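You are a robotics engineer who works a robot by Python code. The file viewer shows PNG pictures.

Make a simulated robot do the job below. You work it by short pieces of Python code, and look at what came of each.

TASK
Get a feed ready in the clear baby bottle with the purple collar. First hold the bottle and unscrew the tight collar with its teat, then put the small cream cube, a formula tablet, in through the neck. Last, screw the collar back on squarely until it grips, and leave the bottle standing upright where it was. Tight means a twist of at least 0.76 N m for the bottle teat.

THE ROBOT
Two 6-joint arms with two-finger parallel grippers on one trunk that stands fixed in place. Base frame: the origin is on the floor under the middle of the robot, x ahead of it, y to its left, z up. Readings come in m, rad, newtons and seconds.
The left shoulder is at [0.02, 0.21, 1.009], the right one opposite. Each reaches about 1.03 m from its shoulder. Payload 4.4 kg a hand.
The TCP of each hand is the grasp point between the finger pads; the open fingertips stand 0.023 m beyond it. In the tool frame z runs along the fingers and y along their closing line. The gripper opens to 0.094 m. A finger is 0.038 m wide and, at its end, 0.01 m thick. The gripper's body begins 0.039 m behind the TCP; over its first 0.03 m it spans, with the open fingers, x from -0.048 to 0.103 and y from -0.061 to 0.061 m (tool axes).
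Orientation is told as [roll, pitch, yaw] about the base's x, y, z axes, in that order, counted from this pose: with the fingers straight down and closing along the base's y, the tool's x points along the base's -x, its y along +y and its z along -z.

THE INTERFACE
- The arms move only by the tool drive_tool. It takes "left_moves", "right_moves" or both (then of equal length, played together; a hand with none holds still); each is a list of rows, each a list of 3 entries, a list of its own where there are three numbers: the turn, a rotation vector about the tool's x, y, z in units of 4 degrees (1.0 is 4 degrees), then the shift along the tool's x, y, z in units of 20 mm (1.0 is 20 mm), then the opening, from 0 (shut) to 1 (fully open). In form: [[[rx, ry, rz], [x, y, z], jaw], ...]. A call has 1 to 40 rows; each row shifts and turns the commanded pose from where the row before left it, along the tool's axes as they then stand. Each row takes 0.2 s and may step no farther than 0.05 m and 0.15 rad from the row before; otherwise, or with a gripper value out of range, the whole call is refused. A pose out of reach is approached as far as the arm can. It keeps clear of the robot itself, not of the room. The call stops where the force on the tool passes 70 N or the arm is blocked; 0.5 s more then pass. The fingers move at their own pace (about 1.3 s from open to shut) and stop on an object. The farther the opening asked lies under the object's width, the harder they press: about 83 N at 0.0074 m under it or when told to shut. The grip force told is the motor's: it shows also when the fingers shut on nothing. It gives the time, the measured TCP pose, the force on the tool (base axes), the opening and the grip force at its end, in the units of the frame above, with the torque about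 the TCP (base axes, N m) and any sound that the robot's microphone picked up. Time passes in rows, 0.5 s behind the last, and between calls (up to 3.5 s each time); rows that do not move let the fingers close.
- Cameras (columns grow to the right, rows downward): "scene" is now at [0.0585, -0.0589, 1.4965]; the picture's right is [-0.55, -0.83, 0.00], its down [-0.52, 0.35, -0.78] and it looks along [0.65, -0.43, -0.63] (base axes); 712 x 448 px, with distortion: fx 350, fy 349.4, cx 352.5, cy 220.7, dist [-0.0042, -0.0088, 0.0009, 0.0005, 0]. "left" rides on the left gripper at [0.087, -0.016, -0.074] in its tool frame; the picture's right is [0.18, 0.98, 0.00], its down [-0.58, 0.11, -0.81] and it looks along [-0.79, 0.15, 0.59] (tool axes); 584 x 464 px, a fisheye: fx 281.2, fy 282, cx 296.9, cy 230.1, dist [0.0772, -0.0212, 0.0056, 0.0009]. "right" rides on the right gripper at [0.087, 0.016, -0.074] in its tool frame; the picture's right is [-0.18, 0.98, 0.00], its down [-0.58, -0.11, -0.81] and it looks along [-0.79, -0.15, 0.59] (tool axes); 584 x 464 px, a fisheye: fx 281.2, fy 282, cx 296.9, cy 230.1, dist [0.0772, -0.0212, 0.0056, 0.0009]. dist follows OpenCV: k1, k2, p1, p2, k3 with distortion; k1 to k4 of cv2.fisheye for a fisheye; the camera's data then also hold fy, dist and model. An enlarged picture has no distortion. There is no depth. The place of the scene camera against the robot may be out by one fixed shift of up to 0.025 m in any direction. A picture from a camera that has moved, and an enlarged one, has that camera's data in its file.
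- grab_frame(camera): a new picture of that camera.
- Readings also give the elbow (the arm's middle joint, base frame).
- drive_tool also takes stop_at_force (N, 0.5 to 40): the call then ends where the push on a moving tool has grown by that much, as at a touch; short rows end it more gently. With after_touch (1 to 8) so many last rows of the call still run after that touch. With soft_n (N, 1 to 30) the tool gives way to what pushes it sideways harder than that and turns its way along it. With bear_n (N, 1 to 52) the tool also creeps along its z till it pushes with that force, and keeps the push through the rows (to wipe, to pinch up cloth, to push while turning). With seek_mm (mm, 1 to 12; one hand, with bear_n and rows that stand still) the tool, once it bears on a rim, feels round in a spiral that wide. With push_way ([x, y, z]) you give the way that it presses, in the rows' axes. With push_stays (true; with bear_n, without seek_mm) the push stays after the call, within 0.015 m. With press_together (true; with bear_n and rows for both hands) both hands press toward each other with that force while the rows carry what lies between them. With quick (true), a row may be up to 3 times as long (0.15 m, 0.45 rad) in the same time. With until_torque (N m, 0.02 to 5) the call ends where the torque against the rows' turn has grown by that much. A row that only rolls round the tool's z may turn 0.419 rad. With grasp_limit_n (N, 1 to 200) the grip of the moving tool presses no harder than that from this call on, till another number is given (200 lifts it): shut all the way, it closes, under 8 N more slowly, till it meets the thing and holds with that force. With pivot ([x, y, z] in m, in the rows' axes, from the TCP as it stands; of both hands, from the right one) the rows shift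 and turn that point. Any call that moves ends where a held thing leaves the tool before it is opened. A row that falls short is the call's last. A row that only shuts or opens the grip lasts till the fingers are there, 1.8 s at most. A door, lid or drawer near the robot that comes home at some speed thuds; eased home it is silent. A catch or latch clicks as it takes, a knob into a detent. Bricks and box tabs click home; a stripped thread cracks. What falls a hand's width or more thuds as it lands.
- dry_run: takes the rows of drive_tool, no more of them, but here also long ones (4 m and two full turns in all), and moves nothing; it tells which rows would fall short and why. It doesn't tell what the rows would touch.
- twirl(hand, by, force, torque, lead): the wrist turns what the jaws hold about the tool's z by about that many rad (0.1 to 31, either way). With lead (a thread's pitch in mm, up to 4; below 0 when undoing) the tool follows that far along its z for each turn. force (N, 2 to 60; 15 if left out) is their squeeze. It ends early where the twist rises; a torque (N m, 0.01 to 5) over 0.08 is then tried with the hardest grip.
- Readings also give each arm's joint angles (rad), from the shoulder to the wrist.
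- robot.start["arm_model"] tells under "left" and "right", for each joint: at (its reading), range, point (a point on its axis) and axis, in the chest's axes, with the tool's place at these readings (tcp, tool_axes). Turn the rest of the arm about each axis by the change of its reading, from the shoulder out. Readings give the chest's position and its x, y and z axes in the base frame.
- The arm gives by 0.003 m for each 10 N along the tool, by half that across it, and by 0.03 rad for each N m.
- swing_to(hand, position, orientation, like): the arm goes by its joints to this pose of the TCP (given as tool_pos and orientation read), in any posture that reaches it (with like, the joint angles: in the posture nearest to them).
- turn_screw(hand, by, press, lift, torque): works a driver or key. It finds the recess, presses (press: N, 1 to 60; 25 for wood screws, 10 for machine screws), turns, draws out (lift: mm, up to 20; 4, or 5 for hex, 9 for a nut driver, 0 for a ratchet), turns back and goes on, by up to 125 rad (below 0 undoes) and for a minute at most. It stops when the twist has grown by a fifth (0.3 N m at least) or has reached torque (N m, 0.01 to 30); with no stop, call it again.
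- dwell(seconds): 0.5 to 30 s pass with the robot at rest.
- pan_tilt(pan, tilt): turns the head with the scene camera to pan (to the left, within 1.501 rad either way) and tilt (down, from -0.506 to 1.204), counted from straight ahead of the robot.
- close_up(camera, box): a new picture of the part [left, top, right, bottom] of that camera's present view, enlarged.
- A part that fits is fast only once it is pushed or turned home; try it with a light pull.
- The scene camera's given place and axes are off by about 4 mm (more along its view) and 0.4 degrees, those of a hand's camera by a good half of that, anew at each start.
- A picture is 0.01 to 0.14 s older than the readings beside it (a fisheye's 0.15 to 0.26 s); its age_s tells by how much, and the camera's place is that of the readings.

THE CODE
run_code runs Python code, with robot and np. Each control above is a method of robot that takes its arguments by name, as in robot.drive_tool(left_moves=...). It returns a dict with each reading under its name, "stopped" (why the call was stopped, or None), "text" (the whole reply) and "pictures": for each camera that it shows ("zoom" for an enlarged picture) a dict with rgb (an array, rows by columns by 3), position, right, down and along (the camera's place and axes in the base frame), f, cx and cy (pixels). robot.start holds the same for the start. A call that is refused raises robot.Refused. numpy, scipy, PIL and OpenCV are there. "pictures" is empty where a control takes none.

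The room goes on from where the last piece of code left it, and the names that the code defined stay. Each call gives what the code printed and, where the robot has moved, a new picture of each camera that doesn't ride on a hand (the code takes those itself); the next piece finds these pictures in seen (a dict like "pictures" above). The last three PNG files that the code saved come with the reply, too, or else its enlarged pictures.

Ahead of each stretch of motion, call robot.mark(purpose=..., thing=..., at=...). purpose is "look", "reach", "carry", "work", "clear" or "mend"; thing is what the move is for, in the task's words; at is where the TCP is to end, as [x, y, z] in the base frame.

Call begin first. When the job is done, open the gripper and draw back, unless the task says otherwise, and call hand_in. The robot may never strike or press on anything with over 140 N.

Request:
begin()

```text
The code runs in /workdir/runs/start0.
time: 0.0
left_tool_pos: [0.5297, -0.0061, 1.2606]
left_orientation: [-0.002, -0.002, -0.483]
left_force: [-1.0, 0.2, -0.3]
left_ft_torque: [0.03, 0.0, 0.04]
left_finger_gap: 0.0939
left_grasp_force: 0.1
left_joint angles: [-0.712, 0.464, 0.0, 1.456, -0.264, 1.457, 0.288]
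left_elbow: [0.2059, 0.196, 1.4371]
right_tool_pos: [0.4989, -0.5685, 1.2514]
right_orientation: [0.001, 0.001, -0.482]
right_force: [-0.4, 0.0, 0.2]
right_ft_torque: [-0.04, 0.02, 0.06]
right_finger_gap: 0.0939
right_grasp_force: 0.0
right_joint angles: [0.255, 0.222, 0.0, 1.335, -0.339, 1.497, 0.237]
right_elbow: [0.157, -0.3943, 1.4169]
chest position: [-0.0004, 0.0007, 1.0079]
chest axes: [[1.0, 0.0, 0.0], [0.0, 1.0, 0.0], [0.0, 0.0, 1.0]]
head pan, tilt: [-0.586, 0.675]
at 0 s; pictures: scene
```

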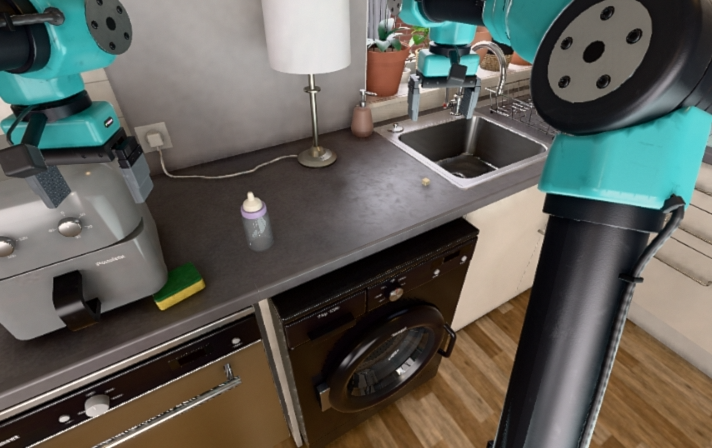

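```python
from PIL import Image
import json
print({k:(v if k not in('pictures',) else list(v.keys())) for k,v in robot.start.items()})
s=robot.start['pictures']['scene']
print({k:v for k,v in s.items() if k!='rgb'})
def save(p,name):
    Image.fromarray(np.asarray(p['rgb']).astype('uint8')).save(name)
r=robot.close_up(camera='scene',box=[205,170,315,270]); zb=r['pictures']['zoom']; print({k:v for k,v in zb.items() if k!='rgb'}, zb['rgb'].shape); save(zb,'zb.png')
r=robot.grab_frame(camera='left'); L0=r['pictures']['left']; save(L0,'l.png');print({k:v for k,v in L0.items() if k!='rgb'})
r=robot.grab_frame(camera='right'); R0=r['pictures']['right']; save(R0,'r.png')
```

```text
{'stopped': None, 'text': 'time: 0.0\nleft_tool_pos: [0.5297, -0.0061, 1.2606]\nleft_orientation: [-0.002, -0.002, -0.483]\nleft_force: [-1.0, 0.2, -0.3]\nleft_ft_torque: [0.03, 0.0, 0.04]\nleft_finger_gap: 0.0939\nleft_grasp_force: 0.1\nleft_joint angles: [-0.712, 0.464, 0.0, 1.456, -0.264, 1.457, 0.288]\nleft_elbow: [0.2059, 0.196, 1.4371]\nright_tool_pos: [0.4989, -0.5685, 1.2514]\nright_orientation: [0.001, 0.001, -0.482]\nright_force: [-0.4, 0.0, 0.2]\nright_ft_torque: [-0.04, 0.02, 0.06]\nright_finger_gap: 0.0939\nright_grasp_force: 0.0\nright_joint angles: [0.255, 0.222, 0.0, 1.335, -0.339, 1.497, 0.237]\nright_elbow: [0.157, -0.3943, 1.4169]\nchest position: [-0.0004, 0.0007, 1.0079]\nchest axes: [[1.0, 0.0, 0.0], [0.0, 1.0, 0.0], [0.0, 0.0, 1.0]]\nhead pan, tilt: [-0.586, 0.675]', 'time': 0.0, 'left_tool_pos': [0.5297, -0.0061, 1.2606], 'left_orientation': [-0.002, -0.002, -0.483], 'left_force': [-1.0, 0.2, -0.3], 'left_ft_torque': [0.03, 0.0, 0.04], 'left_finger_gap': 0.0939, 'left_grasp_force': 0.1, 'left_joint angles': [-0.712, 0.464, 0.0, 1.456, -0.264, 1.457, 0.288], 'left_elbow': [0.2059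, 0.196, 1.4371], 'right_tool_pos': [0.4989, -0.5685, 1.2514], 'right_orientation': [0.001, 0.001, -0.482], 'right_force': [-0.4, 0.0, 0.2], 'right_ft_torque': [-0.04, 0.02, 0.06], 'right_finger_gap': 0.0939, 'right_grasp_force': 0.0, 'right_joint angles': [0.255, 0.222, 0.0, 1.335, -0.339, 1.497, 0.237], 'right_elbow': [0.157, -0.3943, 1.4169], 'chest position': [-0.0004, 0.0007, 1.0079], 'chest axes': [[1.0, 0.0, 0.0], [0.0, 1.0, 0.0], [0.0, 0.0, 1.0]], 'head pan, tilt': [-0.586, 0.675], 'pictures': ['scene', 'right', 'left'], 'arm_model': {'left': {'at': [-0.71122, 0.46426, 0.0, 1.4556, -0.26372, 1.45822, 0.2885], 'range': [[-2.25147, 2.25147], [-1.46608, 2.05949], [0.0, 0.0], [0.03491, 2.56563], [-2.86234, 2.86234], [-2.00713, 2.00713], [-3.00197, 3.00197]], 'point': [[0.02, 0.1484, -0.1677], [0.02, 0.2096, 0.0], [0.0676, 0.2141, 0.1319], [0.2064, 0.1958, 0.4306], [0.3014, 0.1182, 0.4568], [0.53, -0.0059, 0.4288], [0.53, -0.006, 0.3588]], 'axis': [[0.0, 0.3429, 0.9394], [0.6528, 0.7116, -0.2598], [0.0, 0.0, 0.0], [0.6528, 0.7116, -0.2598], [-0.7119, 0.6935, 0.111], [0.6978, 0.7163, -0.0006], [-0.0006, 0.0015, 1.0]], 'slides': [False, False, False, False, False, False, False], 'tcp': [0.5301, -0.0061, 0.2518], 'tool_axes': [[-0.8853, 0.4651, -0.0012], [0.4651, 0.8852, -0.001], [0.0006, -0.0015, -1.0]]}, 'right': {'at': [0.25447, 0.22218, 0.0, 1.33465, -0.33947, 1.49749, 0.23754], 'range': [[-2.25147, 2.25147], [-1.46608, 2.05949], [0.0, 0.0], [0.03491, 2.56563], [-2.86234, 2.86234], [-2.00713, 2.00713], [-3.00197, 3.00197]], 'point': [[0.02, -0.1484, -0.1677], [0.02, -0.2096, 0.0], [0.0499, -0.2638, 0.1259], [0.1584, -0.3967, 0.4076], [0.2726, -0.4393, 0.4375], [0.4992, -0.5686, 0.4191], [0.4992, -0.5686, 0.3491]], 'axis': [[0.0, 0.3429, -0.9394], [0.2518, 0.9091, 0.3319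], [0.0, 0.0, 0.0], [0.2518, 0.9091, 0.3319], [0.9677, -0.2413, -0.0732], [0.2419, 0.9703, -0.0002], [0.0, -0.0002, -1.0]], 'slides': [False, False, False, False, False, False, False], 'tcp': [0.4992, -0.5686, 0.2421], 'tool_axes': [[-0.8862, 0.4634, -0.0001], [0.4634, 0.8862, -0.0002], [0.0, -0.0002, -1.0]]}}}
{'position': array([ 0.0585, -0.0589,  1.4965]), 'right': array([-0.554 , -0.8325,  0.    ]), 'down': array([-0.5208,  0.3466, -0.7802]), 'along': array([ 0.6495, -0.4322, -0.6256]), 'f': 350.0, 'cx': 352.5, 'cy': 220.7, 'fy': 349.4, 'dist': array([-0.0042, -0.0088,  0.0009,  0.0005,  0.    ]), 'model': 'radial', 'age_s': 0.089}
{'position': array([ 0.0585, -0.0589,  1.4965]), 'right': array([-0.554 , -0.8325,  0.    ]), 'down': array([-0.5208,  0.3466, -0.7802]), 'along': array([ 0.6495, -0.4322, -0.6256]), 'f': 1565.6, 'cx': 770.5, 'cy': 227.9, 'age_s': 0.089} (449, 712, 3)
{'position': array([0.4451, 0.0197, 1.3353]), 'right': array([ 0.2934,  0.9559, -0.0019]), 'down': array([ 0.5659, -0.172 ,  0.8063]), 'along': array([ 0.7705, -0.2377, -0.5915]), 'f': 281.2, 'cx': 296.9, 'cy': 230.1, 'fy': 282.0, 'dist': array([ 0.0772, -0.0212,  0.0056,  0.0009]), 'model': 'fisheye', 'age_s': 0.173}
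at 0 s; pictures: zb.png, l.png, r.png
```

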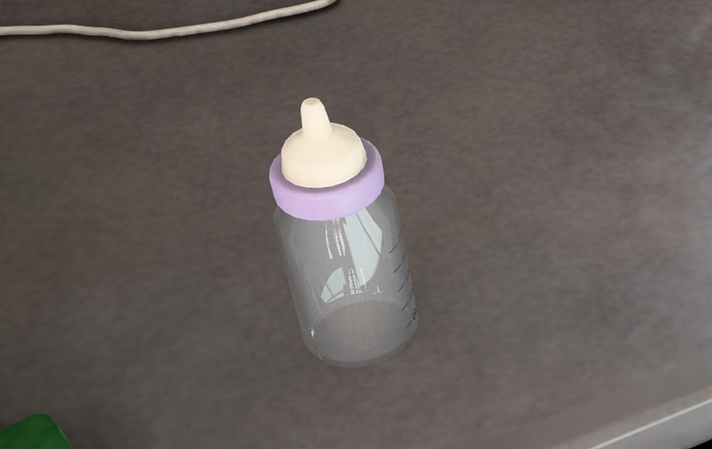

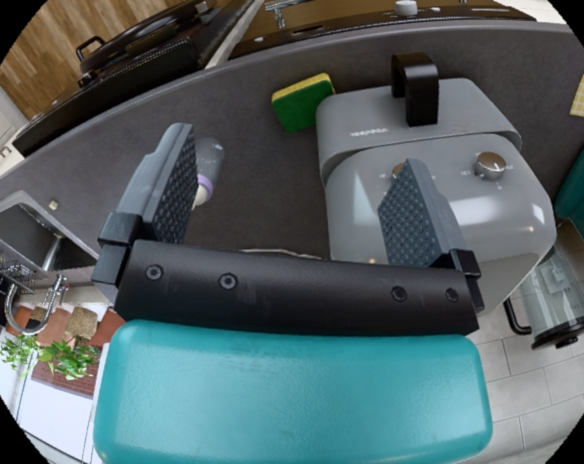

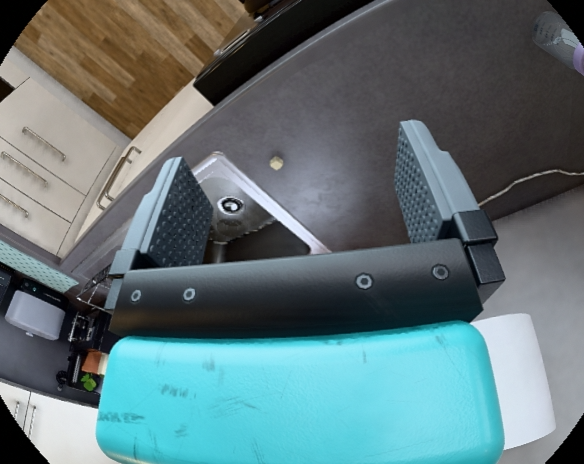

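```python
import cv2
def ray(p,u,v):
    fy=p.get('fy',p['f'])
    K=np.array([[p['f'],0,p['cx']],[0,fy,p['cy']],[0,0,1.]])
    pt=np.array([[[u,v]]],float)
    m=p.get('model')
    if m=='fisheye': x,y=cv2.fisheye.undistortPoints(pt,K,np.array(p['dist'],float))[0,0]
    elif m=='radial': x,y=cv2.undistortPoints(pt,K,np.array(p['dist'],float))[0,0]
    else: x,y=(u-p['cx'])/p['f'],(v-p['cy'])/fy
    d=x*np.array(p['right'])+y*np.array(p['down'])+np.array(p['along'])
    return np.array(p['position'],float),d/np.linalg.norm(d)
def proj(p,P):
    P=np.atleast_2d(P)-np.array(p['position'])
    c=np.stack([P@np.array(p['right']),P@np.array(p['down']),P@np.array(p['along'])],1)
    fy=p.get('fy',p['f']);K=np.array([[p['f'],0,p['cx']],[0,fy,p['cy']],[0,0,1.]])
    m=p.get('model')
    if m=='fisheye': return cv2.fisheye.projectPoints(c[None],np.zeros(3),np.zeros(3),K,np.array(p['dist'],float))[0][0]
    return cv2.projectPoints(c,np.zeros(3),np.zeros(3),K,np.array(p['dist'],float) if m=='radial' else None)[0][:,0]
def tri(rs):
    A=np.zeros((3,3));b=np.zeros(3)
    for o,d in rs:
        M=np.eye(3)-np.outer(d,d);A+=M;b+=M@o
    P=np.linalg.solve(A,b)
    return P,[np.linalg.norm(np.cross(P-o,d)) for o,d in rs]
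def onz(r,z): o,d=r; return o+d*(z-o[2])/d[2]
def zoom(cam,box,name=None):
    z=robot.close_up(camera=cam,box=box)['pictures']['zoom']
    if name: save(z,name)
    return z
zc=zoom('scene',[395,162,455,202],'zc.png')
zrc=zoom('right',[236,133,316,193],'zrc.png')
zlb=zoom('left',[160,125,260,220],'zlb.png')
print(zc['rgb'].shape,zrc['rgb'].shape,zlb['rgb'].shape)
```

```text
(449, 712, 3) (584, 584, 3) (584, 584, 3)
at 0 s; pictures: zc.png, zrc.png, zlb.png
```

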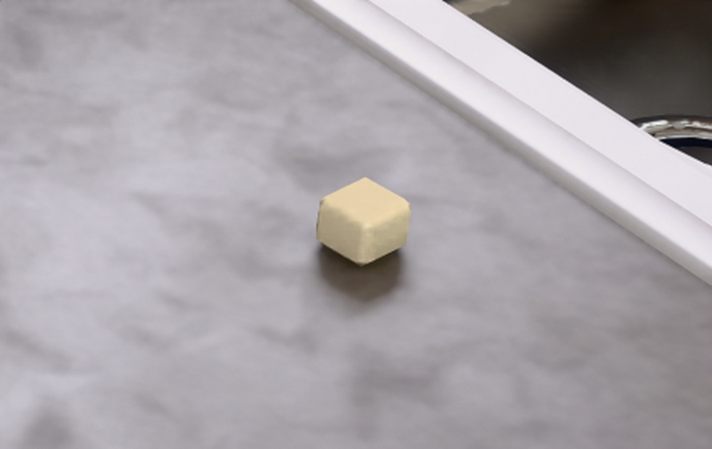

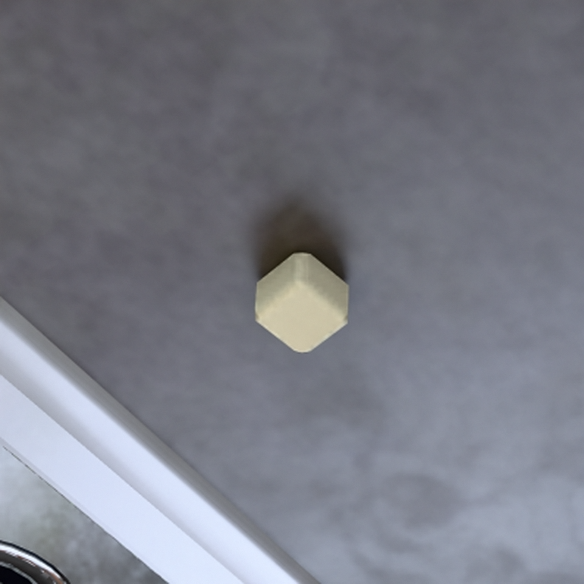

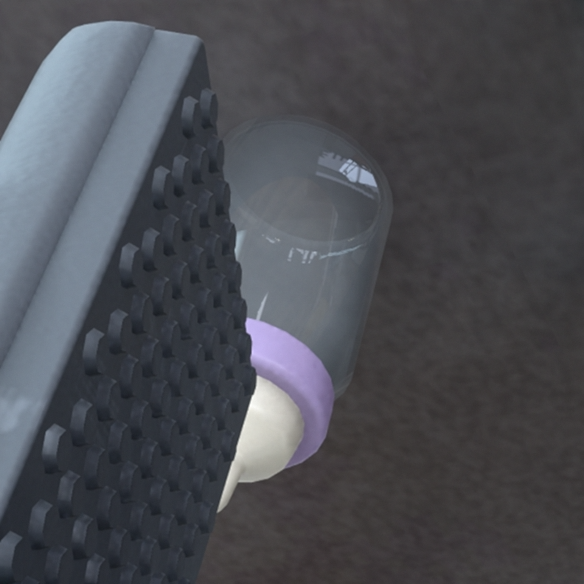

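```python
zlc=zoom('left',[24,175,84,235],'zlc.png')
zrb=zoom('right',[505,0,584,90],'zrb.png')
print(tri([ray(zc,364,221),ray(zrc,302,302)]))
```

```text
(array([ 0.67630958, -0.74488946,  0.92758053]), [np.float64(0.008361773028570578), np.float64(0.008361773028570755)])
at 0 s; pictures: zlc.png, zrb.png
```

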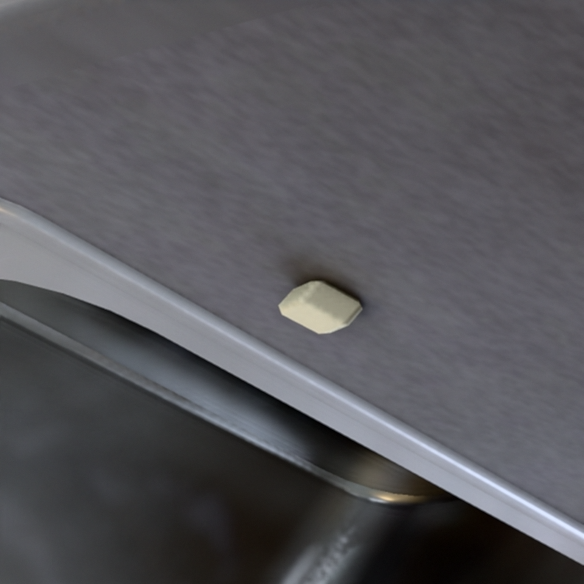

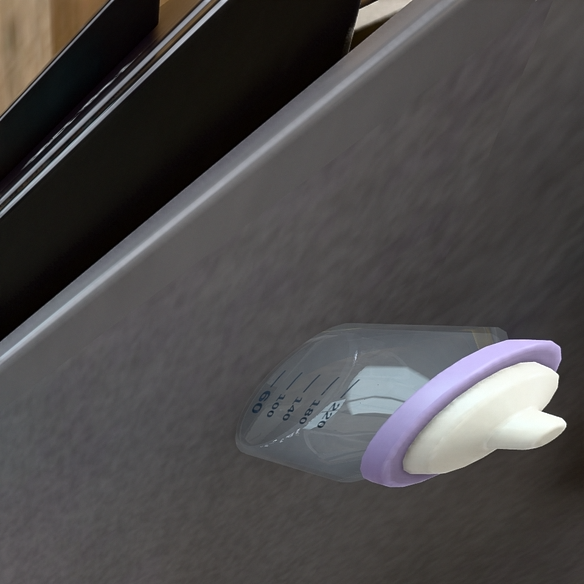

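```python
np.set_printoptions(precision=4,suppress=True)
C,e=tri([ray(zlc,320,307),ray(zrc,302,302)]);print('cube',C,e)
print('tip',tri([ray(zb,311,101),ray(zrb,552,432)]))
print('bottom LR',tri([ray(zlb,300,182),ray(zrb,300,392)]))
print('bottom SR',tri([ray(zb,361,325),ray(zrb,300,392)]))
print('bottom SL',tri([ray(zb,361,325),ray(zlb,300,182)]))
print('collar top LR',tri([ray(zlb,253,411),ray(zrb,474,416)]))
print('collar top SR',tri([ray(zb,325,165),ray(zrb,474,416)]))
for P,(p,u,v) in [(C,(zc,364,221)),(tri([ray(zlb,300,182),ray(zrb,300,392)])[0],(zb,361,325)),(tri([ray(zlb,253,411),ray(zrb,474,416)])[0],(zb,325,165))]:
    o,d=ray(p,u,v); w=P-o; print(w-d*(w@d), d, w@d)
```

```text
cube [ 0.6799 -0.7575  0.9164] [np.float64(0.0031378721579257184), np.float64(0.003137872157925827)]
tip (array([ 0.7066, -0.2257,  1.06  ]), [np.float64(0.008426063140196454), np.float64(0.00842606314019678)])
bottom LR (array([ 0.6976, -0.2333,  0.9139]), [np.float64(0.0010724140893839536), np.float64(0.0010724140893836158)])
bottom SR (array([ 0.7057, -0.2269,  0.9136]), [np.float64(0.008338014868356499), np.float64(0.00833801486835645)])
bottom SL (array([ 0.6808, -0.2159,  0.9452]), [np.float64(0.0009695832265649035), np.float64(0.000969583226564839)])
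collar top LR (array([ 0.7014, -0.2287,  1.021 ]), [np.float64(0.0030369876649149813), np.float64(0.0030369876649150316)])
collar top SR (array([ 0.7051, -0.2253,  1.0233]), [np.float64(0.007695398001925707), np.float64(0.007695398001926119)])
[-0.012  -0.0079 -0.0037] [ 0.5757 -0.6278 -0.5239] 1.1001897621989767
[-0.01   -0.0101 -0.0085] [ 0.736  -0.1863 -0.6509] 0.8820230429242525
[-0.0076 -0.0055 -0.0087] [ 0.7958 -0.2011 -0.5711] 0.8173492234551493
at 0 s; pictures: none, as the robot has not moved
```

```python
zh1=zoom('scene',[0,40,200,220],'zh1.png')
zh2=zoom('scene',[370,0,530,130],'zh2.png')
zh3=zoom('scene',[100,170,340,340],'zh3.png')
S=robot.start['pictures']['scene']
sh=np.array([-0.012,-0.008,-0.006])
for n,(u,v) in dict(edge1=(260,289),edge2=(460,208),edge3=(20,392),sponge1=(160,310),sponge2=(205,287),sponge3=(190,270),fryer=(165,285),fryer2=(20,340),lamp=(317,158),sink=(463,189)).items():
    o,d=ray(S,u,v); print(n,onz((o+sh,d),0.91))
```

```text
edge1 [ 0.5644 -0.1745  0.91  ]
edge2 [ 0.5309 -0.7479  0.91  ]
edge3 [0.5767 0.2455 0.91  ]
sponge1 [0.6246 0.0146 0.91  ]
sponge2 [ 0.6351 -0.0781  0.91  ]
sponge3 [ 0.7043 -0.0638  0.91  ]
fryer [ 0.6888 -0.0074  0.91  ]
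fryer2 [0.6975 0.2512 0.91  ]
lamp [ 1.0022 -0.5571  0.91  ]
sink [ 0.5926 -0.8273  0.91  ]
at 0 s; pictures: zh1.png, zh2.png, zh3.png
```

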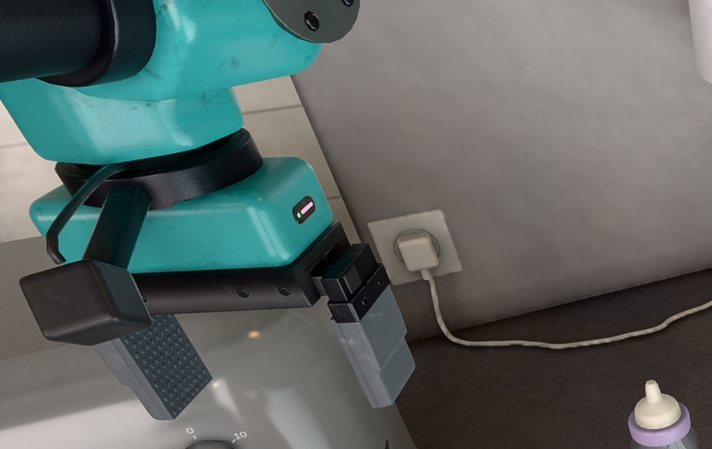

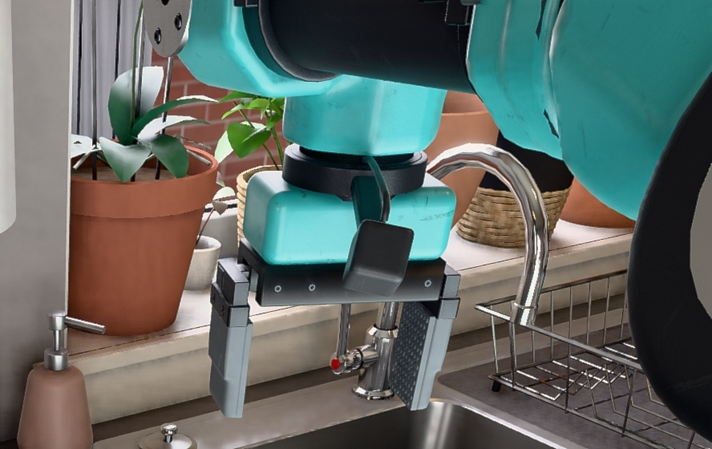

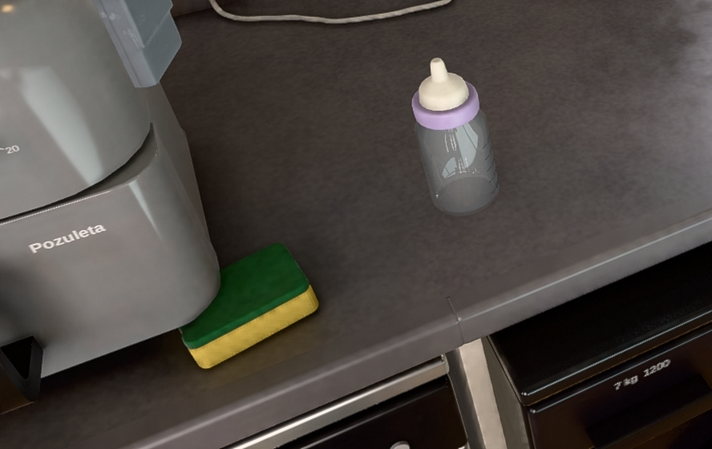

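```python
from scipy.spatial.transform import Rotation as Rot, Slerp
from scipy.optimize import least_squares
AM=robot.start['arm_model']; CH=np.array([0,0,1.009])
def fk(side,q,full=False):
    m=AM[side]; R=np.eye(3); t=np.zeros(3); pts=[]
    for i in range(7):
        a=np.array(m['axis'][i]); p=np.array(m['point'][i])
        pts.append(R@p+t+CH)
        if np.linalg.norm(a)<.5: continue
        Ri=Rot.from_rotvec(a/np.linalg.norm(a)*(q[i]-m['at'][i])).as_matrix()
        t=t+R@(p-Ri@p); R=R@Ri
    P=R@np.array(m['tcp'])+t+CH; T=R@np.array(m['tool_axes']).T
    return (P,T,np.array(pts)) if full else (P,T)
IDX=[0,1,3,4,5,6]
def ik(side,P,T,q0):
    rg=np.array(AM[side]['range'])[IDX]
    def f(x):
        q=np.zeros(7);q[IDX]=x;p,t=fk(side,q)
        return np.r_[p-P,0.2*Rot.from_matrix(t@T.T).as_rotvec()]
    s=least_squares(f,np.clip(np.array(q0)[IDX],rg[:,0]+1e-4,rg[:,1]-1e-4),bounds=(rg[:,0],rg[:,1]))
    q=np.zeros(7);q[IDX]=s.x;return q,np.linalg.norm(s.fun)
D0=np.diag([-1.,1,-1])
def rpy2T(o): return Rot.from_euler('xyz',o).as_matrix()@D0
def T2rpy(T): return Rot.from_matrix(T@D0).as_euler('xyz')
print(rpy2T(robot.start['left_orientation']).T)
def sideT(psi,dip=0):
    z=np.array([np.cos(psi)*np.cos(dip),np.sin(psi)*np.cos(dip),-np.sin(dip)]); x=np.array([np.cos(psi)*np.sin(dip),np.sin(psi)*np.sin(dip),np.cos(dip)])
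    return np.stack([x,np.cross(z,x),z],1)
rng=np.random.default_rng(0)
def allik(side,P,T,n=25):
    rg=np.array(AM[side]['range']);out=[]
    for k in range(n):
        q,e=ik(side,P,T,rng.uniform(rg[:,0],rg[:,1]))
        if e<1e-3 and not any(np.abs(q-o).max()<.05 for o in out): out.append(q)
    return out
for psi in [15,0,-10,-20,-30,-40]:
    for q in allik('left',np.array([0.695,-0.231,0.965]),sideT(np.radians(psi))):
        print(psi,q,fk('left',q,True)[2][[3,5]].ravel())
for yaw in [-0.48]:
  for z in [1.026,1.1]:
    for q in allik('right',np.array([0.70,-0.231,z]),rpy2T([0,0,yaw])): print('R',z,q,fk('right',q,True)[2][[3,5]].ravel())
```

```text
[[-0.8856  0.4644 -0.002 ]
 [ 0.4644  0.8856 -0.002 ]
 [ 0.0008 -0.0027 -1.    ]]
15 [-0.6545  1.2462  0.      1.5617 -2.2364  1.452  -0.6005] [ 0.382  -0.0135  1.2078  0.524  -0.2768  0.965 ]
15 [-0.7706  1.2737  0.      1.2096  1.0659 -1.3178  2.235 ] [ 0.3494 -0.0574  1.2104  0.524  -0.2767  0.965 ]
0 [-0.584   1.1855  0.      1.6574 -2.5365  1.3229 -0.5181] [ 0.3944  0.0244  1.2232  0.518  -0.231   0.965 ]
0 [-0.7498  1.2052  0.      1.3844  0.8304 -1.1768  2.3941] [ 0.3503 -0.0352  1.2356  0.518  -0.2309  0.965 ]
-10 [-0.7273  1.1683  0.      1.4825  0.6398 -1.1035  2.5107] [ 0.3534 -0.0193  1.2474  0.5207 -0.2002  0.965 ]
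-10 [-0.5311  1.1543  0.      1.6856 -2.7518  1.2307 -0.4584] [ 0.403   0.0502  1.2286  0.5207 -0.2002  0.965 ]
-20 [-0.6968  1.1381  0.      1.5659  0.4245 -1.0482  2.6344] [ 0.3587 -0.0022  1.2554  0.5287 -0.1704  0.965 ]
-30 [-0.6579  1.1143  0.      1.633   0.1879 -1.0099  2.7624] [ 0.3664  0.0161  1.2599  0.5418 -0.1424  0.965 ]
-40 [-0.3873  1.1032  0.      1.597   2.7978  0.9277 -0.1244] [ 0.4236  0.1146  1.2291  0.5594 -0.1172  0.965 ]
-40 [-0.611   1.0975  0.      1.6806 -0.0658 -0.9856  2.8928] [ 0.3762  0.0358  1.2605  0.5595 -0.1172  0.965 ]
R 1.026 [-0.1641  0.6934  0.      1.4507 -0.3916  1.09    0.8432] [ 0.3459 -0.2732  1.3407  0.7    -0.231   1.203 ]
R 1.026 [ 0.028   0.707   0.      1.2885  2.759  -1.1638 -2.5335] [ 0.3547 -0.3312  1.3147  0.7    -0.231   1.203 ]
R 1.1 [-0.0085  0.6616  0.      1.1827  2.7795 -1.3172 -2.5578] [ 0.3396 -0.3249  1.3328  0.7    -0.231   1.277 ]
R 1.1 [-0.202   0.6482  0.      1.3376 -0.362   1.2495  0.8137] [ 0.3286 -0.2696  1.3576  0.7    -0.231   1.277 ]
at 0 s; pictures: none, as the robot has not moved
```

```python
def rs(p,u,v):
    o,d=ray(p,u,v);return o+sh,d
print('knob',tri([rs(S,4,246),ray(L0,490,165)]))
print('logo',tri([rs(S,110,260),ray(L0,369,132)]))
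print('sponge corner',tri([rs(zh3,311,284),ray(L0,273,100)]))
print('sponge corner2',tri([rs(zh3,282,243),ray(L0,289,132)]))
q0=np.array(robot.start['left_joint angles'])
psi=np.radians(-30);TL=sideT(psi)
B=np.array([0.70,-0.231,0.965])
Ppre=B-0.11*TL[:,2]+[0,0,0.04]
q1,e=ik('left',Ppre,TL,[-0.658,1.114,0,1.633,0.188,-1.01,2.762]);print(q1,e,Ppre,T2rpy(TL))
for s in np.linspace(0,1,11):
    P,T,pts=fk('left',q0+(q1-q0)*s,True)
    print(round(s,1),P,'tips',P+T@[0,.057,.023],P+T@[0,-.057,.023],'cam',P+T@[.11,-.016,-.08])
print(zrc['f'],zlb['f'],zrb['f'],zc['f'])
```

```text
knob (array([0.6517, 0.1581, 1.1386]), [np.float64(0.0007118234355368374), np.float64(0.000711823435536991)])
logo (array([0.653 , 0.0477, 1.0478]), [np.float64(0.001223273760583497), np.float64(0.0012232737605834632)])
sponge corner (array([ 0.6338, -0.0783,  0.9385]), [np.float64(0.001615518427172822), np.float64(0.0016155184271727803)])
sponge corner2 (array([ 0.6982, -0.0723,  0.9359]), [np.float64(0.0003039454468161717), np.float64(0.00030394544681620314)])
solution.py:74: UserWarning: Gimbal lock detected. Setting third angle to zero since it is not possible to uniquely determine all angles.
[-0.7063  0.9244  0.      1.9832  0.2245 -1.1699  2.7829] 2.1531202404443765e-10 [ 0.6047 -0.176   1.005 ] [-2.618   1.5708  0.    ]
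0.0 [ 0.53   -0.0065  1.2609] tips [0.5566 0.0439 1.2379] [ 0.5034 -0.057   1.238 ] cam [0.425  0.0308 1.3407]
0.1 [ 0.551  -0.0551  1.2175] tips [ 0.5671 -0.004   1.1874] [ 0.5387 -0.1134  1.2023] cam [ 0.4342 -0.0322  1.2853]
0.2 [ 0.5679 -0.0998  1.1787] tips [ 0.5724 -0.0525  1.1397] [ 0.5708 -0.161   1.1746] cam [ 0.4463 -0.0947  1.2414]
0.3 [ 0.5817 -0.1386  1.1447] tips [ 0.5747 -0.1004  1.097 ] [ 0.5998 -0.1968  1.1524] cam [ 0.4619 -0.1512  1.2099]
0.4 [ 0.593  -0.1702  1.115 ] tips [ 0.576  -0.1461  1.061 ] [ 0.6252 -0.2193  1.1333] cam [ 0.4813 -0.1965  1.1896]
0.5 [ 0.6023 -0.1934  1.0891] tips [ 0.578  -0.1872  1.033 ] [ 0.646  -0.2282  1.1148] cam [ 0.503  -0.226   1.1776]
0.6 [ 0.6095 -0.2075  1.0667] tips [ 0.5818 -0.2207  1.0135] [ 0.6611 -0.2249  1.0952] cam [ 0.5246 -0.237   1.17  ]
0.7 [ 0.6142 -0.2123  1.0472] tips [ 0.5872 -0.244   1.002 ] [ 0.6697 -0.2115  1.0737] cam [ 0.5426 -0.2291  1.1627]
0.8 [ 0.6157 -0.208   1.0304] tips [ 0.5931 -0.2549  0.9977] [ 0.6711 -0.1908  1.0506] cam [ 0.5534 -0.2045  1.1524]
0.9 [ 0.6128 -0.1955  1.0163] tips [ 0.5971 -0.2524  0.9992] [ 0.6654 -0.1655  1.0271] cam [ 0.5541 -0.1671  1.1367]
1.0 [ 0.6047 -0.176   1.005 ] tips [ 0.5962 -0.2369  1.005 ] [ 0.6532 -0.1381  1.005 ] cam [ 0.5435 -0.1221  1.115 ]
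1968.6 1427.0 387.1 3917.3
at 0 s; pictures: none, as the robot has not moved
```

```python
import warnings; warnings.filterwarnings('ignore')
Ppre=B-0.14*TL[:,2]+[0,0,0.04]
q1,e=ik('left',Ppre,TL,q1);print(q1,e,Ppre)
dmin=9
for s in np.linspace(0,1,41):
    P,T=fk('left',q0+(q1-q0)*s)
    for a in (-.019,.019):
        for b in (-.057,.057):
            X=P+T@[a,b,.023]; dmin=min(dmin,np.linalg.norm(X-[.70,-.231,min(X[2],1.06)]))
print('min dist to bottle axis',dmin)
o=T2rpy(TL); assert np.allclose(rpy2T(o),TL,atol=1e-4) and dmin>0.045
robot.mark(purpose='reach',thing='baby bottle',at=[0.696,-0.229,0.965])
st=robot.swing_to(hand='left',position=Ppre.tolist(),orientation=o.tolist(),like=q1.tolist())
print(st['text'])
print(rpy2T(st['left_orientation']).T, fk('left',st['left_joint angles']))
L1=robot.grab_frame(camera='left')['pictures']['left'];save(L1,'l.png')
```

```text
[-0.7188  0.8957  0.      2.0732  0.2324 -1.2301  2.7951] 3.174809791223127e-14 [ 0.5788 -0.161   1.005 ]
min dist to bottle axis 0.05375173935212018
time: 5.1
left_tool_pos: [0.5803, -0.1599, 1.0046]
left_orientation: [-1.141, 1.567, 1.477]
left_force: [-0.6, 1.6, 0.8]
left_ft_torque: [-0.03, -0.04, -0.03]
left_finger_gap: 0.0939
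left_grasp_force: 0.0
left_joint angles: [-0.717, 0.894, 0.0, 2.073, 0.232, -1.227, 2.791]
left_elbow: [0.3154, 0.056, 1.3428]
right_tool_pos: [0.4989, -0.5685, 1.2514]
right_orientation: [0.001, 0.001, -0.482]
right_force: [0.2, -0.4, -0.1]
right_ft_torque: [0.0, -0.01, 0.0]
right_finger_gap: 0.0939
right_grasp_force: 0.0
right_joint angles: [0.255, 0.222, 0.0, 1.335, -0.339, 1.497, 0.237]
right_elbow: [0.157, -0.3943, 1.4169]
chest position: [-0.0004, 0.0007, 1.0079]
chest axes: [[1.0, 0.0, 0.0], [0.0, 1.0, 0.0], [0.0, 0.0, 1.0]]
head pan, tilt: [-0.586, 0.675]
[[-0.0004 -0.0038  1.    ]
 [-0.5    -0.866  -0.0035]
 [ 0.866  -0.5    -0.0016]] (array([ 0.5795, -0.16  ,  1.0053]), array([[-0.0004, -0.4993,  0.8664],
       [-0.0038, -0.8664, -0.4993],
       [ 1.    , -0.0036, -0.0016]]))
at 5 s; pictures: scene, l.png
```

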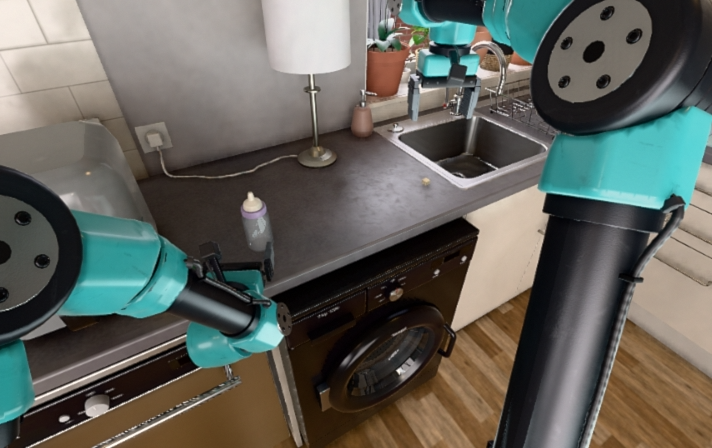

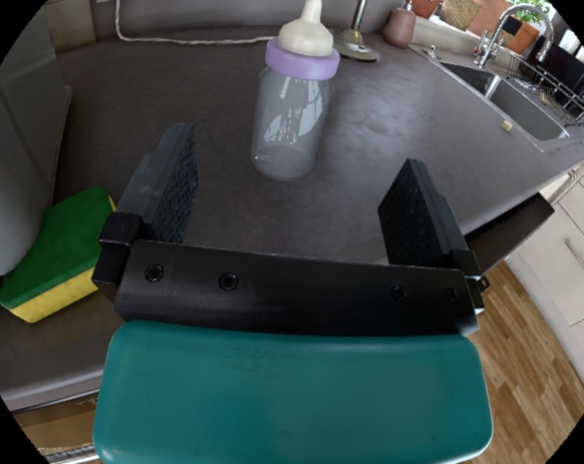

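```python
z1=zoom('left',[200,0,390,190],'z1.png')
z1c=zoom('left',[477,96,537,156],'z1c.png')
z1s=zoom('scene',[150,170,330,380],'z1s.png')
print({k:v for k,v in z1.items() if k!='rgb'})
```

```text
{'position': array([ 0.5215, -0.1096,  1.0924]), 'right': array([-0.4925, -0.8514,  0.1801]), 'down': array([-0.7527,  0.3129, -0.5794]), 'along': array([ 0.437 , -0.4209, -0.7949]), 'f': 650.7, 'cx': 297.9, 'cy': 676.8, 'age_s': 0.185}
at 5 s; pictures: z1.png, z1c.png, z1s.png
```

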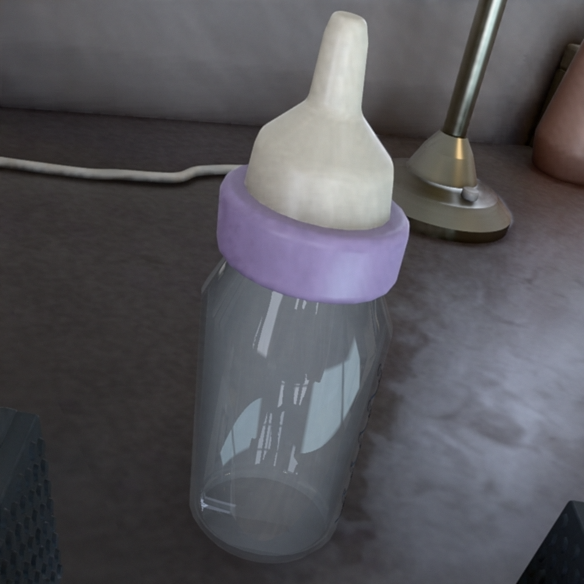

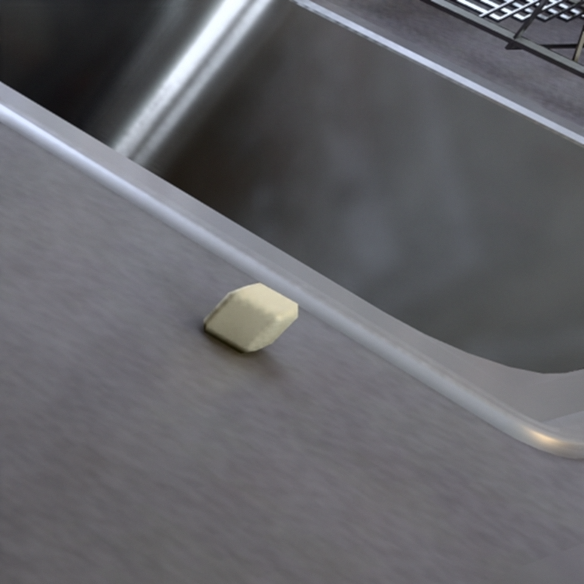

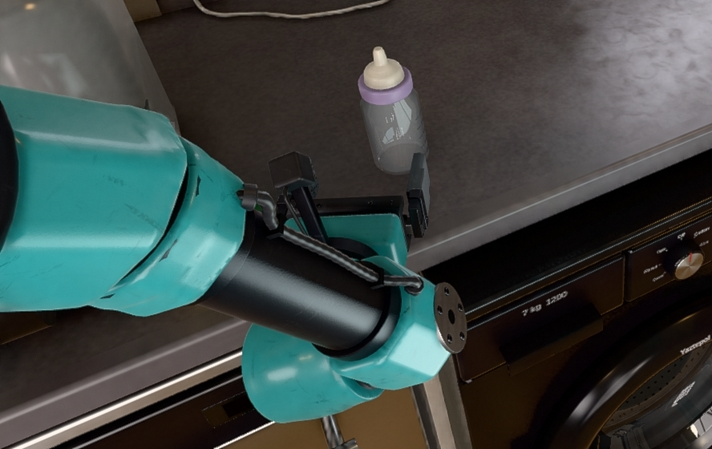

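```python
def sdcyl(X,c,r,z0,z1_,rr):
    dr=np.hypot(X[:,0]-c[0],X[:,1]-c[1])-(r-rr); dz=np.abs(X[:,2]-(z0+z1_)/2)-((z1_-z0)/2-rr)
    return np.minimum(np.maximum(dr,dz),0)+np.hypot(np.maximum(dr,0),np.maximum(dz,0))-rr
def sil(o,d,c,r,z0,z1_,rr):
    t0=(np.array([c[0],c[1],(z0+z1_)/2])-o)@d
    X=o+np.outer(t0+np.linspace(-.08,.08,801),d); return sdcyl(X,c,r,z0,z1_,rr).min()
obs=[(z1,'L','collar',[(222,254),(250,281),(300,298),(345,303),(380,297),(397,280),(218,220),(405,255),(228,173),(244,165),(394,202),(405,215)]),
(z1,'L','body',[(202,330),(190,495),(380,375),(337,520),(205,535),(240,558),(275,563),(310,552)]),
(z1,'L','tip',[(350,12),(334,14),(367,22)]),
(zlb,'L','collar',[(250,318),(290,333),(320,360),(333,395),(328,430),(305,460)]),
(zlb,'L','body',[(240,124),(295,114),(350,132),(385,170),(392,220),(360,360)]),
(zb,'S','collar',[(270,172),(276,202),(295,216),(322,220),(355,213),(378,197),(384,180),(378,150),(276,157)]),
(zb,'S','body',[(277,230),(303,335),(325,361),(357,367),(395,358),(416,333),(418,310),(400,210)]),
(zb,'S','tip',[(311,97),(302,104),(322,102)]),
(zrb,'R','collar',[(361,472),(372,433),(420,385),(470,354),(510,339),(555,341),(561,360),(392,487)]),
(zrb,'R','body',[(236,440),(250,393),(290,350),(340,324),(440,325),(300,471)]),
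(zrb,'R','tip',[(566,424),(553,440),(535,448)])]
cubeobs=[(zlc,'L',320,307),(zrc,'R',302,302),(zc,'S',364,221),(z1c,'L',251,318)]
def cray(p,k,u,v,E):
    o,d=ray(p,u,v); A=np.stack([p['right'],p['down'],p['along']],1); e=E[k]
    return o+A@e[3:], Rot.from_rotvec(A@e[:3]).apply(d)
def unpack(x): return dict(L=x[11:17],R=x[17:23],S=x[23:29])
def res(x):
    bx,by,z0,rb,rc,c0,c1,zt=x[:8];Cc=x[8:11];E=unpack(x);r=[]
    for p,k,part,pts in obs:
        for u,v in pts:
            o,d=cray(p,k,u,v,E)
            a={'collar':(rc,c0,c1,.002),'body':(rb,z0,z0+.09,.006),'tip':(.0052,zt-.02,zt,.0025)}[part]
            r.append(sil(o,d,(bx,by),*a)/.0006)
    for p,k,u,v in cubeobs:
        o,d=cray(p,k,u,v,E); r+=list(np.cross(Cc-o,d)/.001)
    r.append((Cc[2]-z0-.0075)/.001)
    for k in 'LR': r+=list(E[k][:3]/.004)+list(E[k][3:]/.002)
    r+=list(E['S'][:3]/.007)+list(E['S'][3:]/.015)
    return np.array(r)
x0=np.r_[.70,-.231,.91,.03,.028,1.005,1.021,1.06,.68,-.757,.917,np.zeros(18)]
s=least_squares(res,x0,x_scale=.001,diff_step=None)
print(s.x[:11],unpack(s.x),np.sqrt(np.mean(s.fun**2)))
print('sd',np.sqrt(np.diag(np.linalg.inv(s.jac.T@s.jac)))[:11])
FIT=s.x.copy();E=unpack(FIT)
```

```text
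[ 0.7008 -0.2337  0.9094  0.0308  0.0274  1.009   1.0252  1.0627  0.6799
 -0.7565  0.9171] {'L': array([ 0.0039, -0.0008,  0.0008, -0.0005,  0.0013,  0.0001]), 'R': array([-0.0012,  0.0003,  0.004 ,  0.0017,  0.0022,  0.0002]), 'S': array([ 0.0014, -0.0017,  0.0026,  0.0146,  0.007 ,  0.0011])} 0.6194901933097298
sd [0.0013 0.001  0.0017 0.0002 0.0002 0.0013 0.0013 0.0012 0.0018 0.0035
 0.0019]
at 5 s; pictures: none, as the robot has not moved
```

```python
def projE(p,k,P):
    e=E[k];A=np.stack([p['right'],p['down'],p['along']],1);Rr=Rot.from_rotvec(A@e[:3]).as_matrix()
    q=dict(p);q['position']=p['position']+A@e[3:];A2=Rr@A;q['right'],q['down'],q['along']=A2.T
    return proj(q,P)
def cambox(side,hw=.017,hh=.017,f=0.002,b=-.028):
    sg=-1 if side=='left' else 1
    c=np.array([.087,.016*sg,-.074]);r=np.array([-.18*sg,.98,0]);d=np.array([-.58,-.11*sg,-.81]);a=np.array([-.79,-.15*sg,.59])
    return np.array([c+i*hw*r+j*hh*d+k*a for i in(-1,1) for j in(-1,1) for k in(f,b)])
def drawbox(p,k,X,name):
    im=np.ascontiguousarray(p['rgb']).astype('uint8').copy();uv=projE(p,k,X)
    for i in range(8):
        for bb in(1,2,4):
            if not i&bb: cv2.line(im,tuple(uv[i].round().astype(int).tolist()),tuple(uv[i|bb].round().astype(int).tolist()),(255,255,0),1)
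    Image.fromarray(im).save(name)
def pose(st,side): return np.array(st[side+'_tool_pos']),rpy2T(st[side+'_orientation'])
for p,stt,side,n in[(zh1,robot.start,'left','a.png'),(zh2,robot.start,'right','b.png'),(z1s,st,'left','c.png')]:
    P,T=pose(stt,side);drawbox(p,'S',P+cambox(side)@T.T,n)
print(cambox('left'))
```

```text
[[ 0.0922 -0.0342 -0.059 ]
 [ 0.1159 -0.0387 -0.0767]
 [ 0.0725 -0.0305 -0.0866]
 [ 0.0962 -0.035  -0.1043]
 [ 0.0983 -0.0009 -0.059 ]
 [ 0.122  -0.0054 -0.0767]
 [ 0.0786  0.0028 -0.0866]
 [ 0.1023 -0.0017 -0.1043]]
at 5 s; pictures: a.png, b.png, c.png
```

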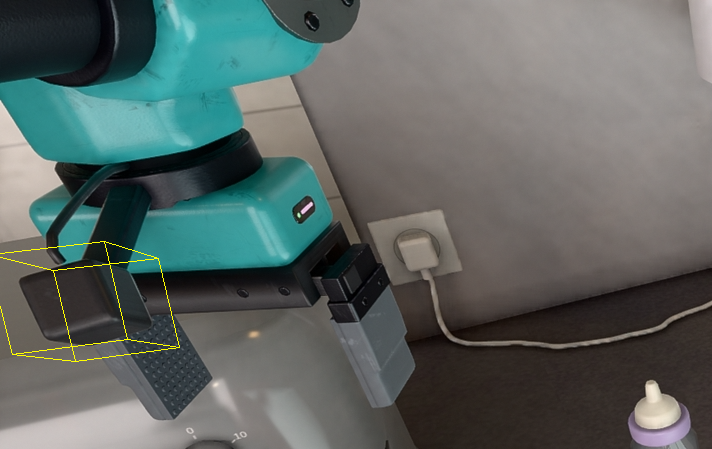

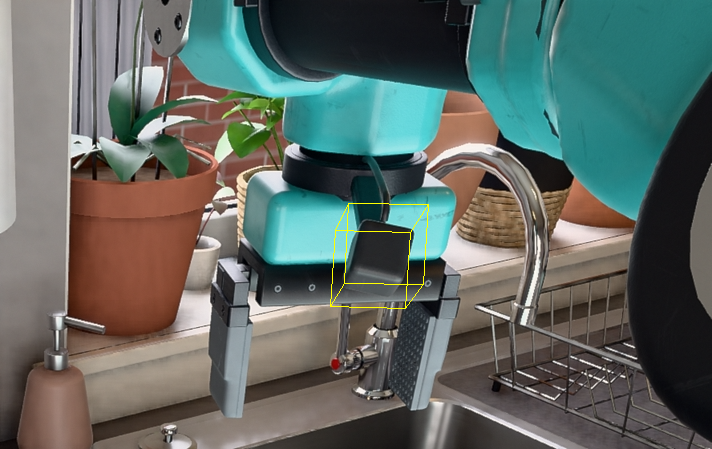

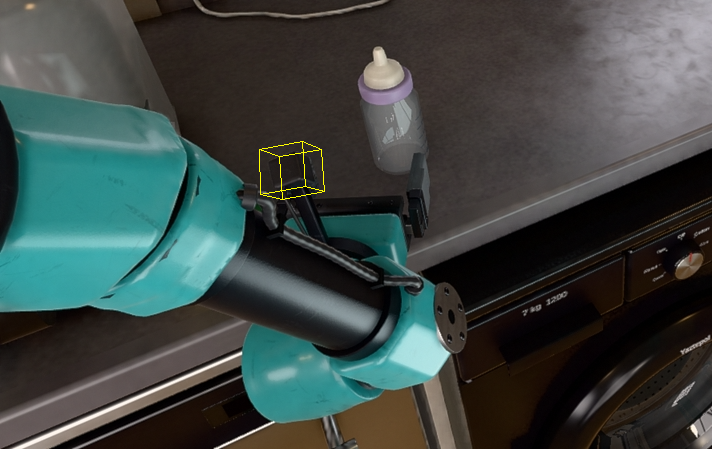

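```python
def mj(n): 
    s=np.arange(1,n+1)/n; return s*s*(3-2*s)
def rows_from(P0,T0,poses,jaws):
    rows=[];P,T=P0,T0
    for (p,t),j in zip(poses,jaws):
        rows.append([(Rot.from_matrix(T.T@t).as_rotvec()/np.radians(4)).tolist(),(T.T@(p-P)/.02).tolist(),float(j)]);P,T=p,t
    return rows
def bez(cp,s):
    cp=[np.array(c,float) for c in cp]
    while len(cp)>1: cp=[a+(b-a)*s for a,b in zip(cp,cp[1:])]
    return cp[0]
def slerp(T0,T1,s): return T0@Rot.from_rotvec(s*Rot.from_matrix(T0.T@T1).as_rotvec()).as_matrix()
def chk(rows): return max(np.linalg.norm(r[0])*np.radians(4) for r in rows),max(np.linalg.norm(r[1])*.02 for r in rows)
def show(st):
    print('t',st['time'],'stopped:',st['stopped'])
    for sd in('left','right'):
        print(sd,*[f"{k}={st.get(sd+'_'+k)}" for k in('tool_pos','orientation','force','ft_torque','finger_gap','grasp_force','joint angles')])
    ex=[l for l in st['text'].split('\n') if not l.startswith(('left_','right_','chest','head','time'))]
    if ex: print(ex)
BXY=FIT[:2].copy();Z0=FIT[2]
PL,TLm=pose(st,'left');PR,TRm=pose(st,'right')
GL=np.r_[BXY,0.964]-0.003*TL[:,2]
n=22
Lp=[(bez([PL,PL+.05*TL[:,2]+[0,0,-.03],GL-.05*TL[:,2],GL],s),slerp(TLm,TL,s)) for s in mj(n)]
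YAW0=-2.5;TR0=rpy2T([0,0,YAW0]);HR=np.r_[BXY,1.125]
Rp=[(bez([PR,np.r_[.66,-.30,1.22],HR],s),slerp(TRm,TR0,s)) for s in mj(n)]
lr=rows_from(PL,TLm,Lp,[1]*n);rr=rows_from(PR,TRm,Rp,[0.78]*n)
print(chk(lr),chk(rr))
d=robot.dry_run(left_moves=lr,right_moves=rr);print(d['text'])
```

```text
(np.float64(0.00025812773979337676), np.float64(0.00946251610265753)) (np.float64(0.13721185817643053), np.float64(0.03114248724820402))
every row is in reach
at 5 s; pictures: scene
```

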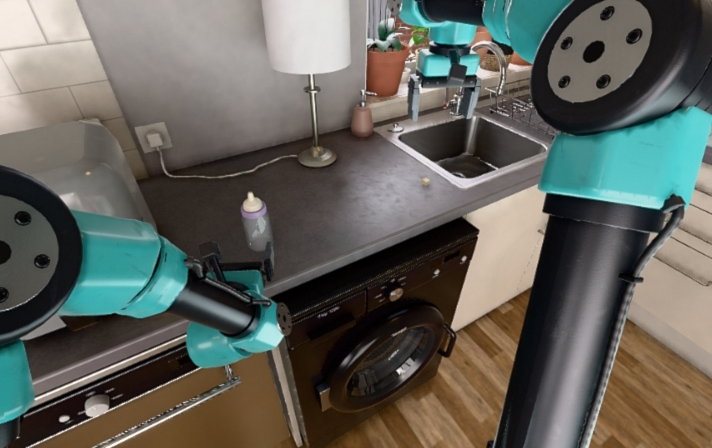

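```python
robot.mark(purpose='reach',thing='baby bottle and its purple collar',at=GL.tolist())
st=robot.drive_tool(left_moves=lr,right_moves=rr);show(st);print(GL,HR)
def grab(c,n=None):
    p=robot.grab_frame(camera=c)['pictures'][c]
    if n: save(p,n)
    return p
L2=grab('left','l.png');R2=grab('right','r.png')
```

```text
t 9.9 stopped: None
left tool_pos=[0.6968, -0.2332, 0.9656] orientation=[1.091, 1.567, -2.576] force=[-0.7, -0.4, 0.0] ft_torque=[0.02, -0.01, 0.01] finger_gap=0.0939 grasp_force=0.1 joint angles=[-0.66, 1.117, 0.0, 1.621, 0.19, -0.998, 2.765]
right tool_pos=[0.7003, -0.2332, 1.1239] orientation=[-0.001, 0.0, -2.501] force=[-0.3, 0.1, 0.1] ft_torque=[-0.02, -0.04, 0.0] finger_gap=0.0732 grasp_force=0.0 joint angles=[-0.209, 0.639, 0.0, 1.288, -0.354, 1.307, 2.82]
["left joints allow a turn about the tool's z of: [5.76, -0.175]", "right joints allow a turn about the tool's z of: [0.175, -5.76]"]
[ 0.6982 -0.2322  0.964 ] [ 0.7008 -0.2337  1.125 ]
at 10 s; pictures: scene, l.png, r.png
```

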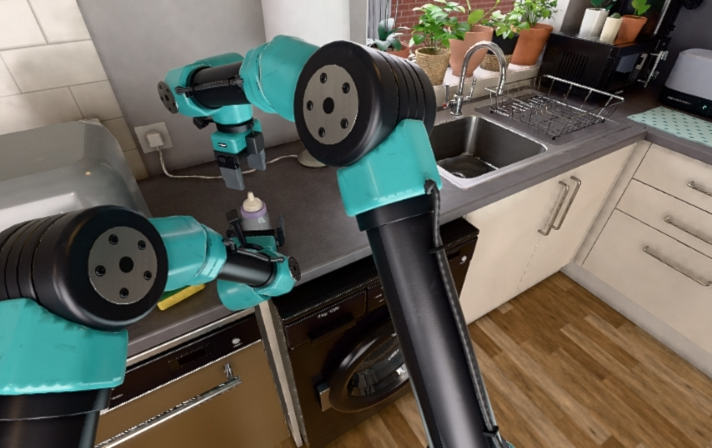

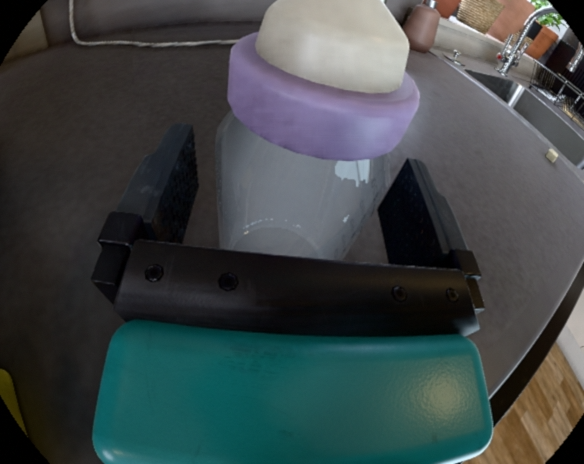

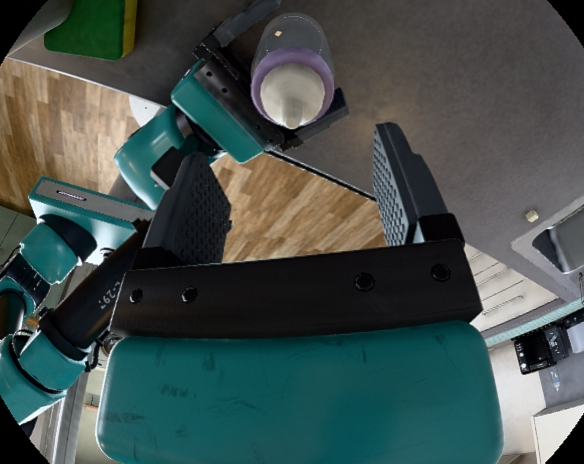

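```python
def circ(c,r,z,n=90):
    a=np.linspace(0,2*np.pi,n);return np.c_[c[0]+r*np.cos(a),c[1]+r*np.sin(a),np.full(n,z)]
def overlay(p,k,curves,name,sc=1):
    im=np.ascontiguousarray(p['rgb']).astype('uint8').copy()
    if sc!=1: im=cv2.resize(im,None,fx=sc,fy=sc,interpolation=cv2.INTER_CUBIC)
    for X in curves:
        for u,v in projE(p,k,X):
            if abs(u)<5000 and abs(v)<5000: cv2.circle(im,(int(round((u+.5)*sc-.5)),int(round((v+.5)*sc-.5))),1,(255,255,0),-1)
    Image.fromarray(im).save(name)
z2r=zoom('right',[215,0,365,150]); z2l=zoom('left',[190,0,440,250])
cv=[circ(BXY,.0274,1.009),circ(BXY,.0274,1.0252),circ(BXY,.0308,.915),circ(BXY,.004,1.0627,20)]
overlay(z2r,'R',cv,'a.png');overlay(L2,'L',cv,'b.png',2)
```

```text
at 10 s; pictures: a.png, b.png
```

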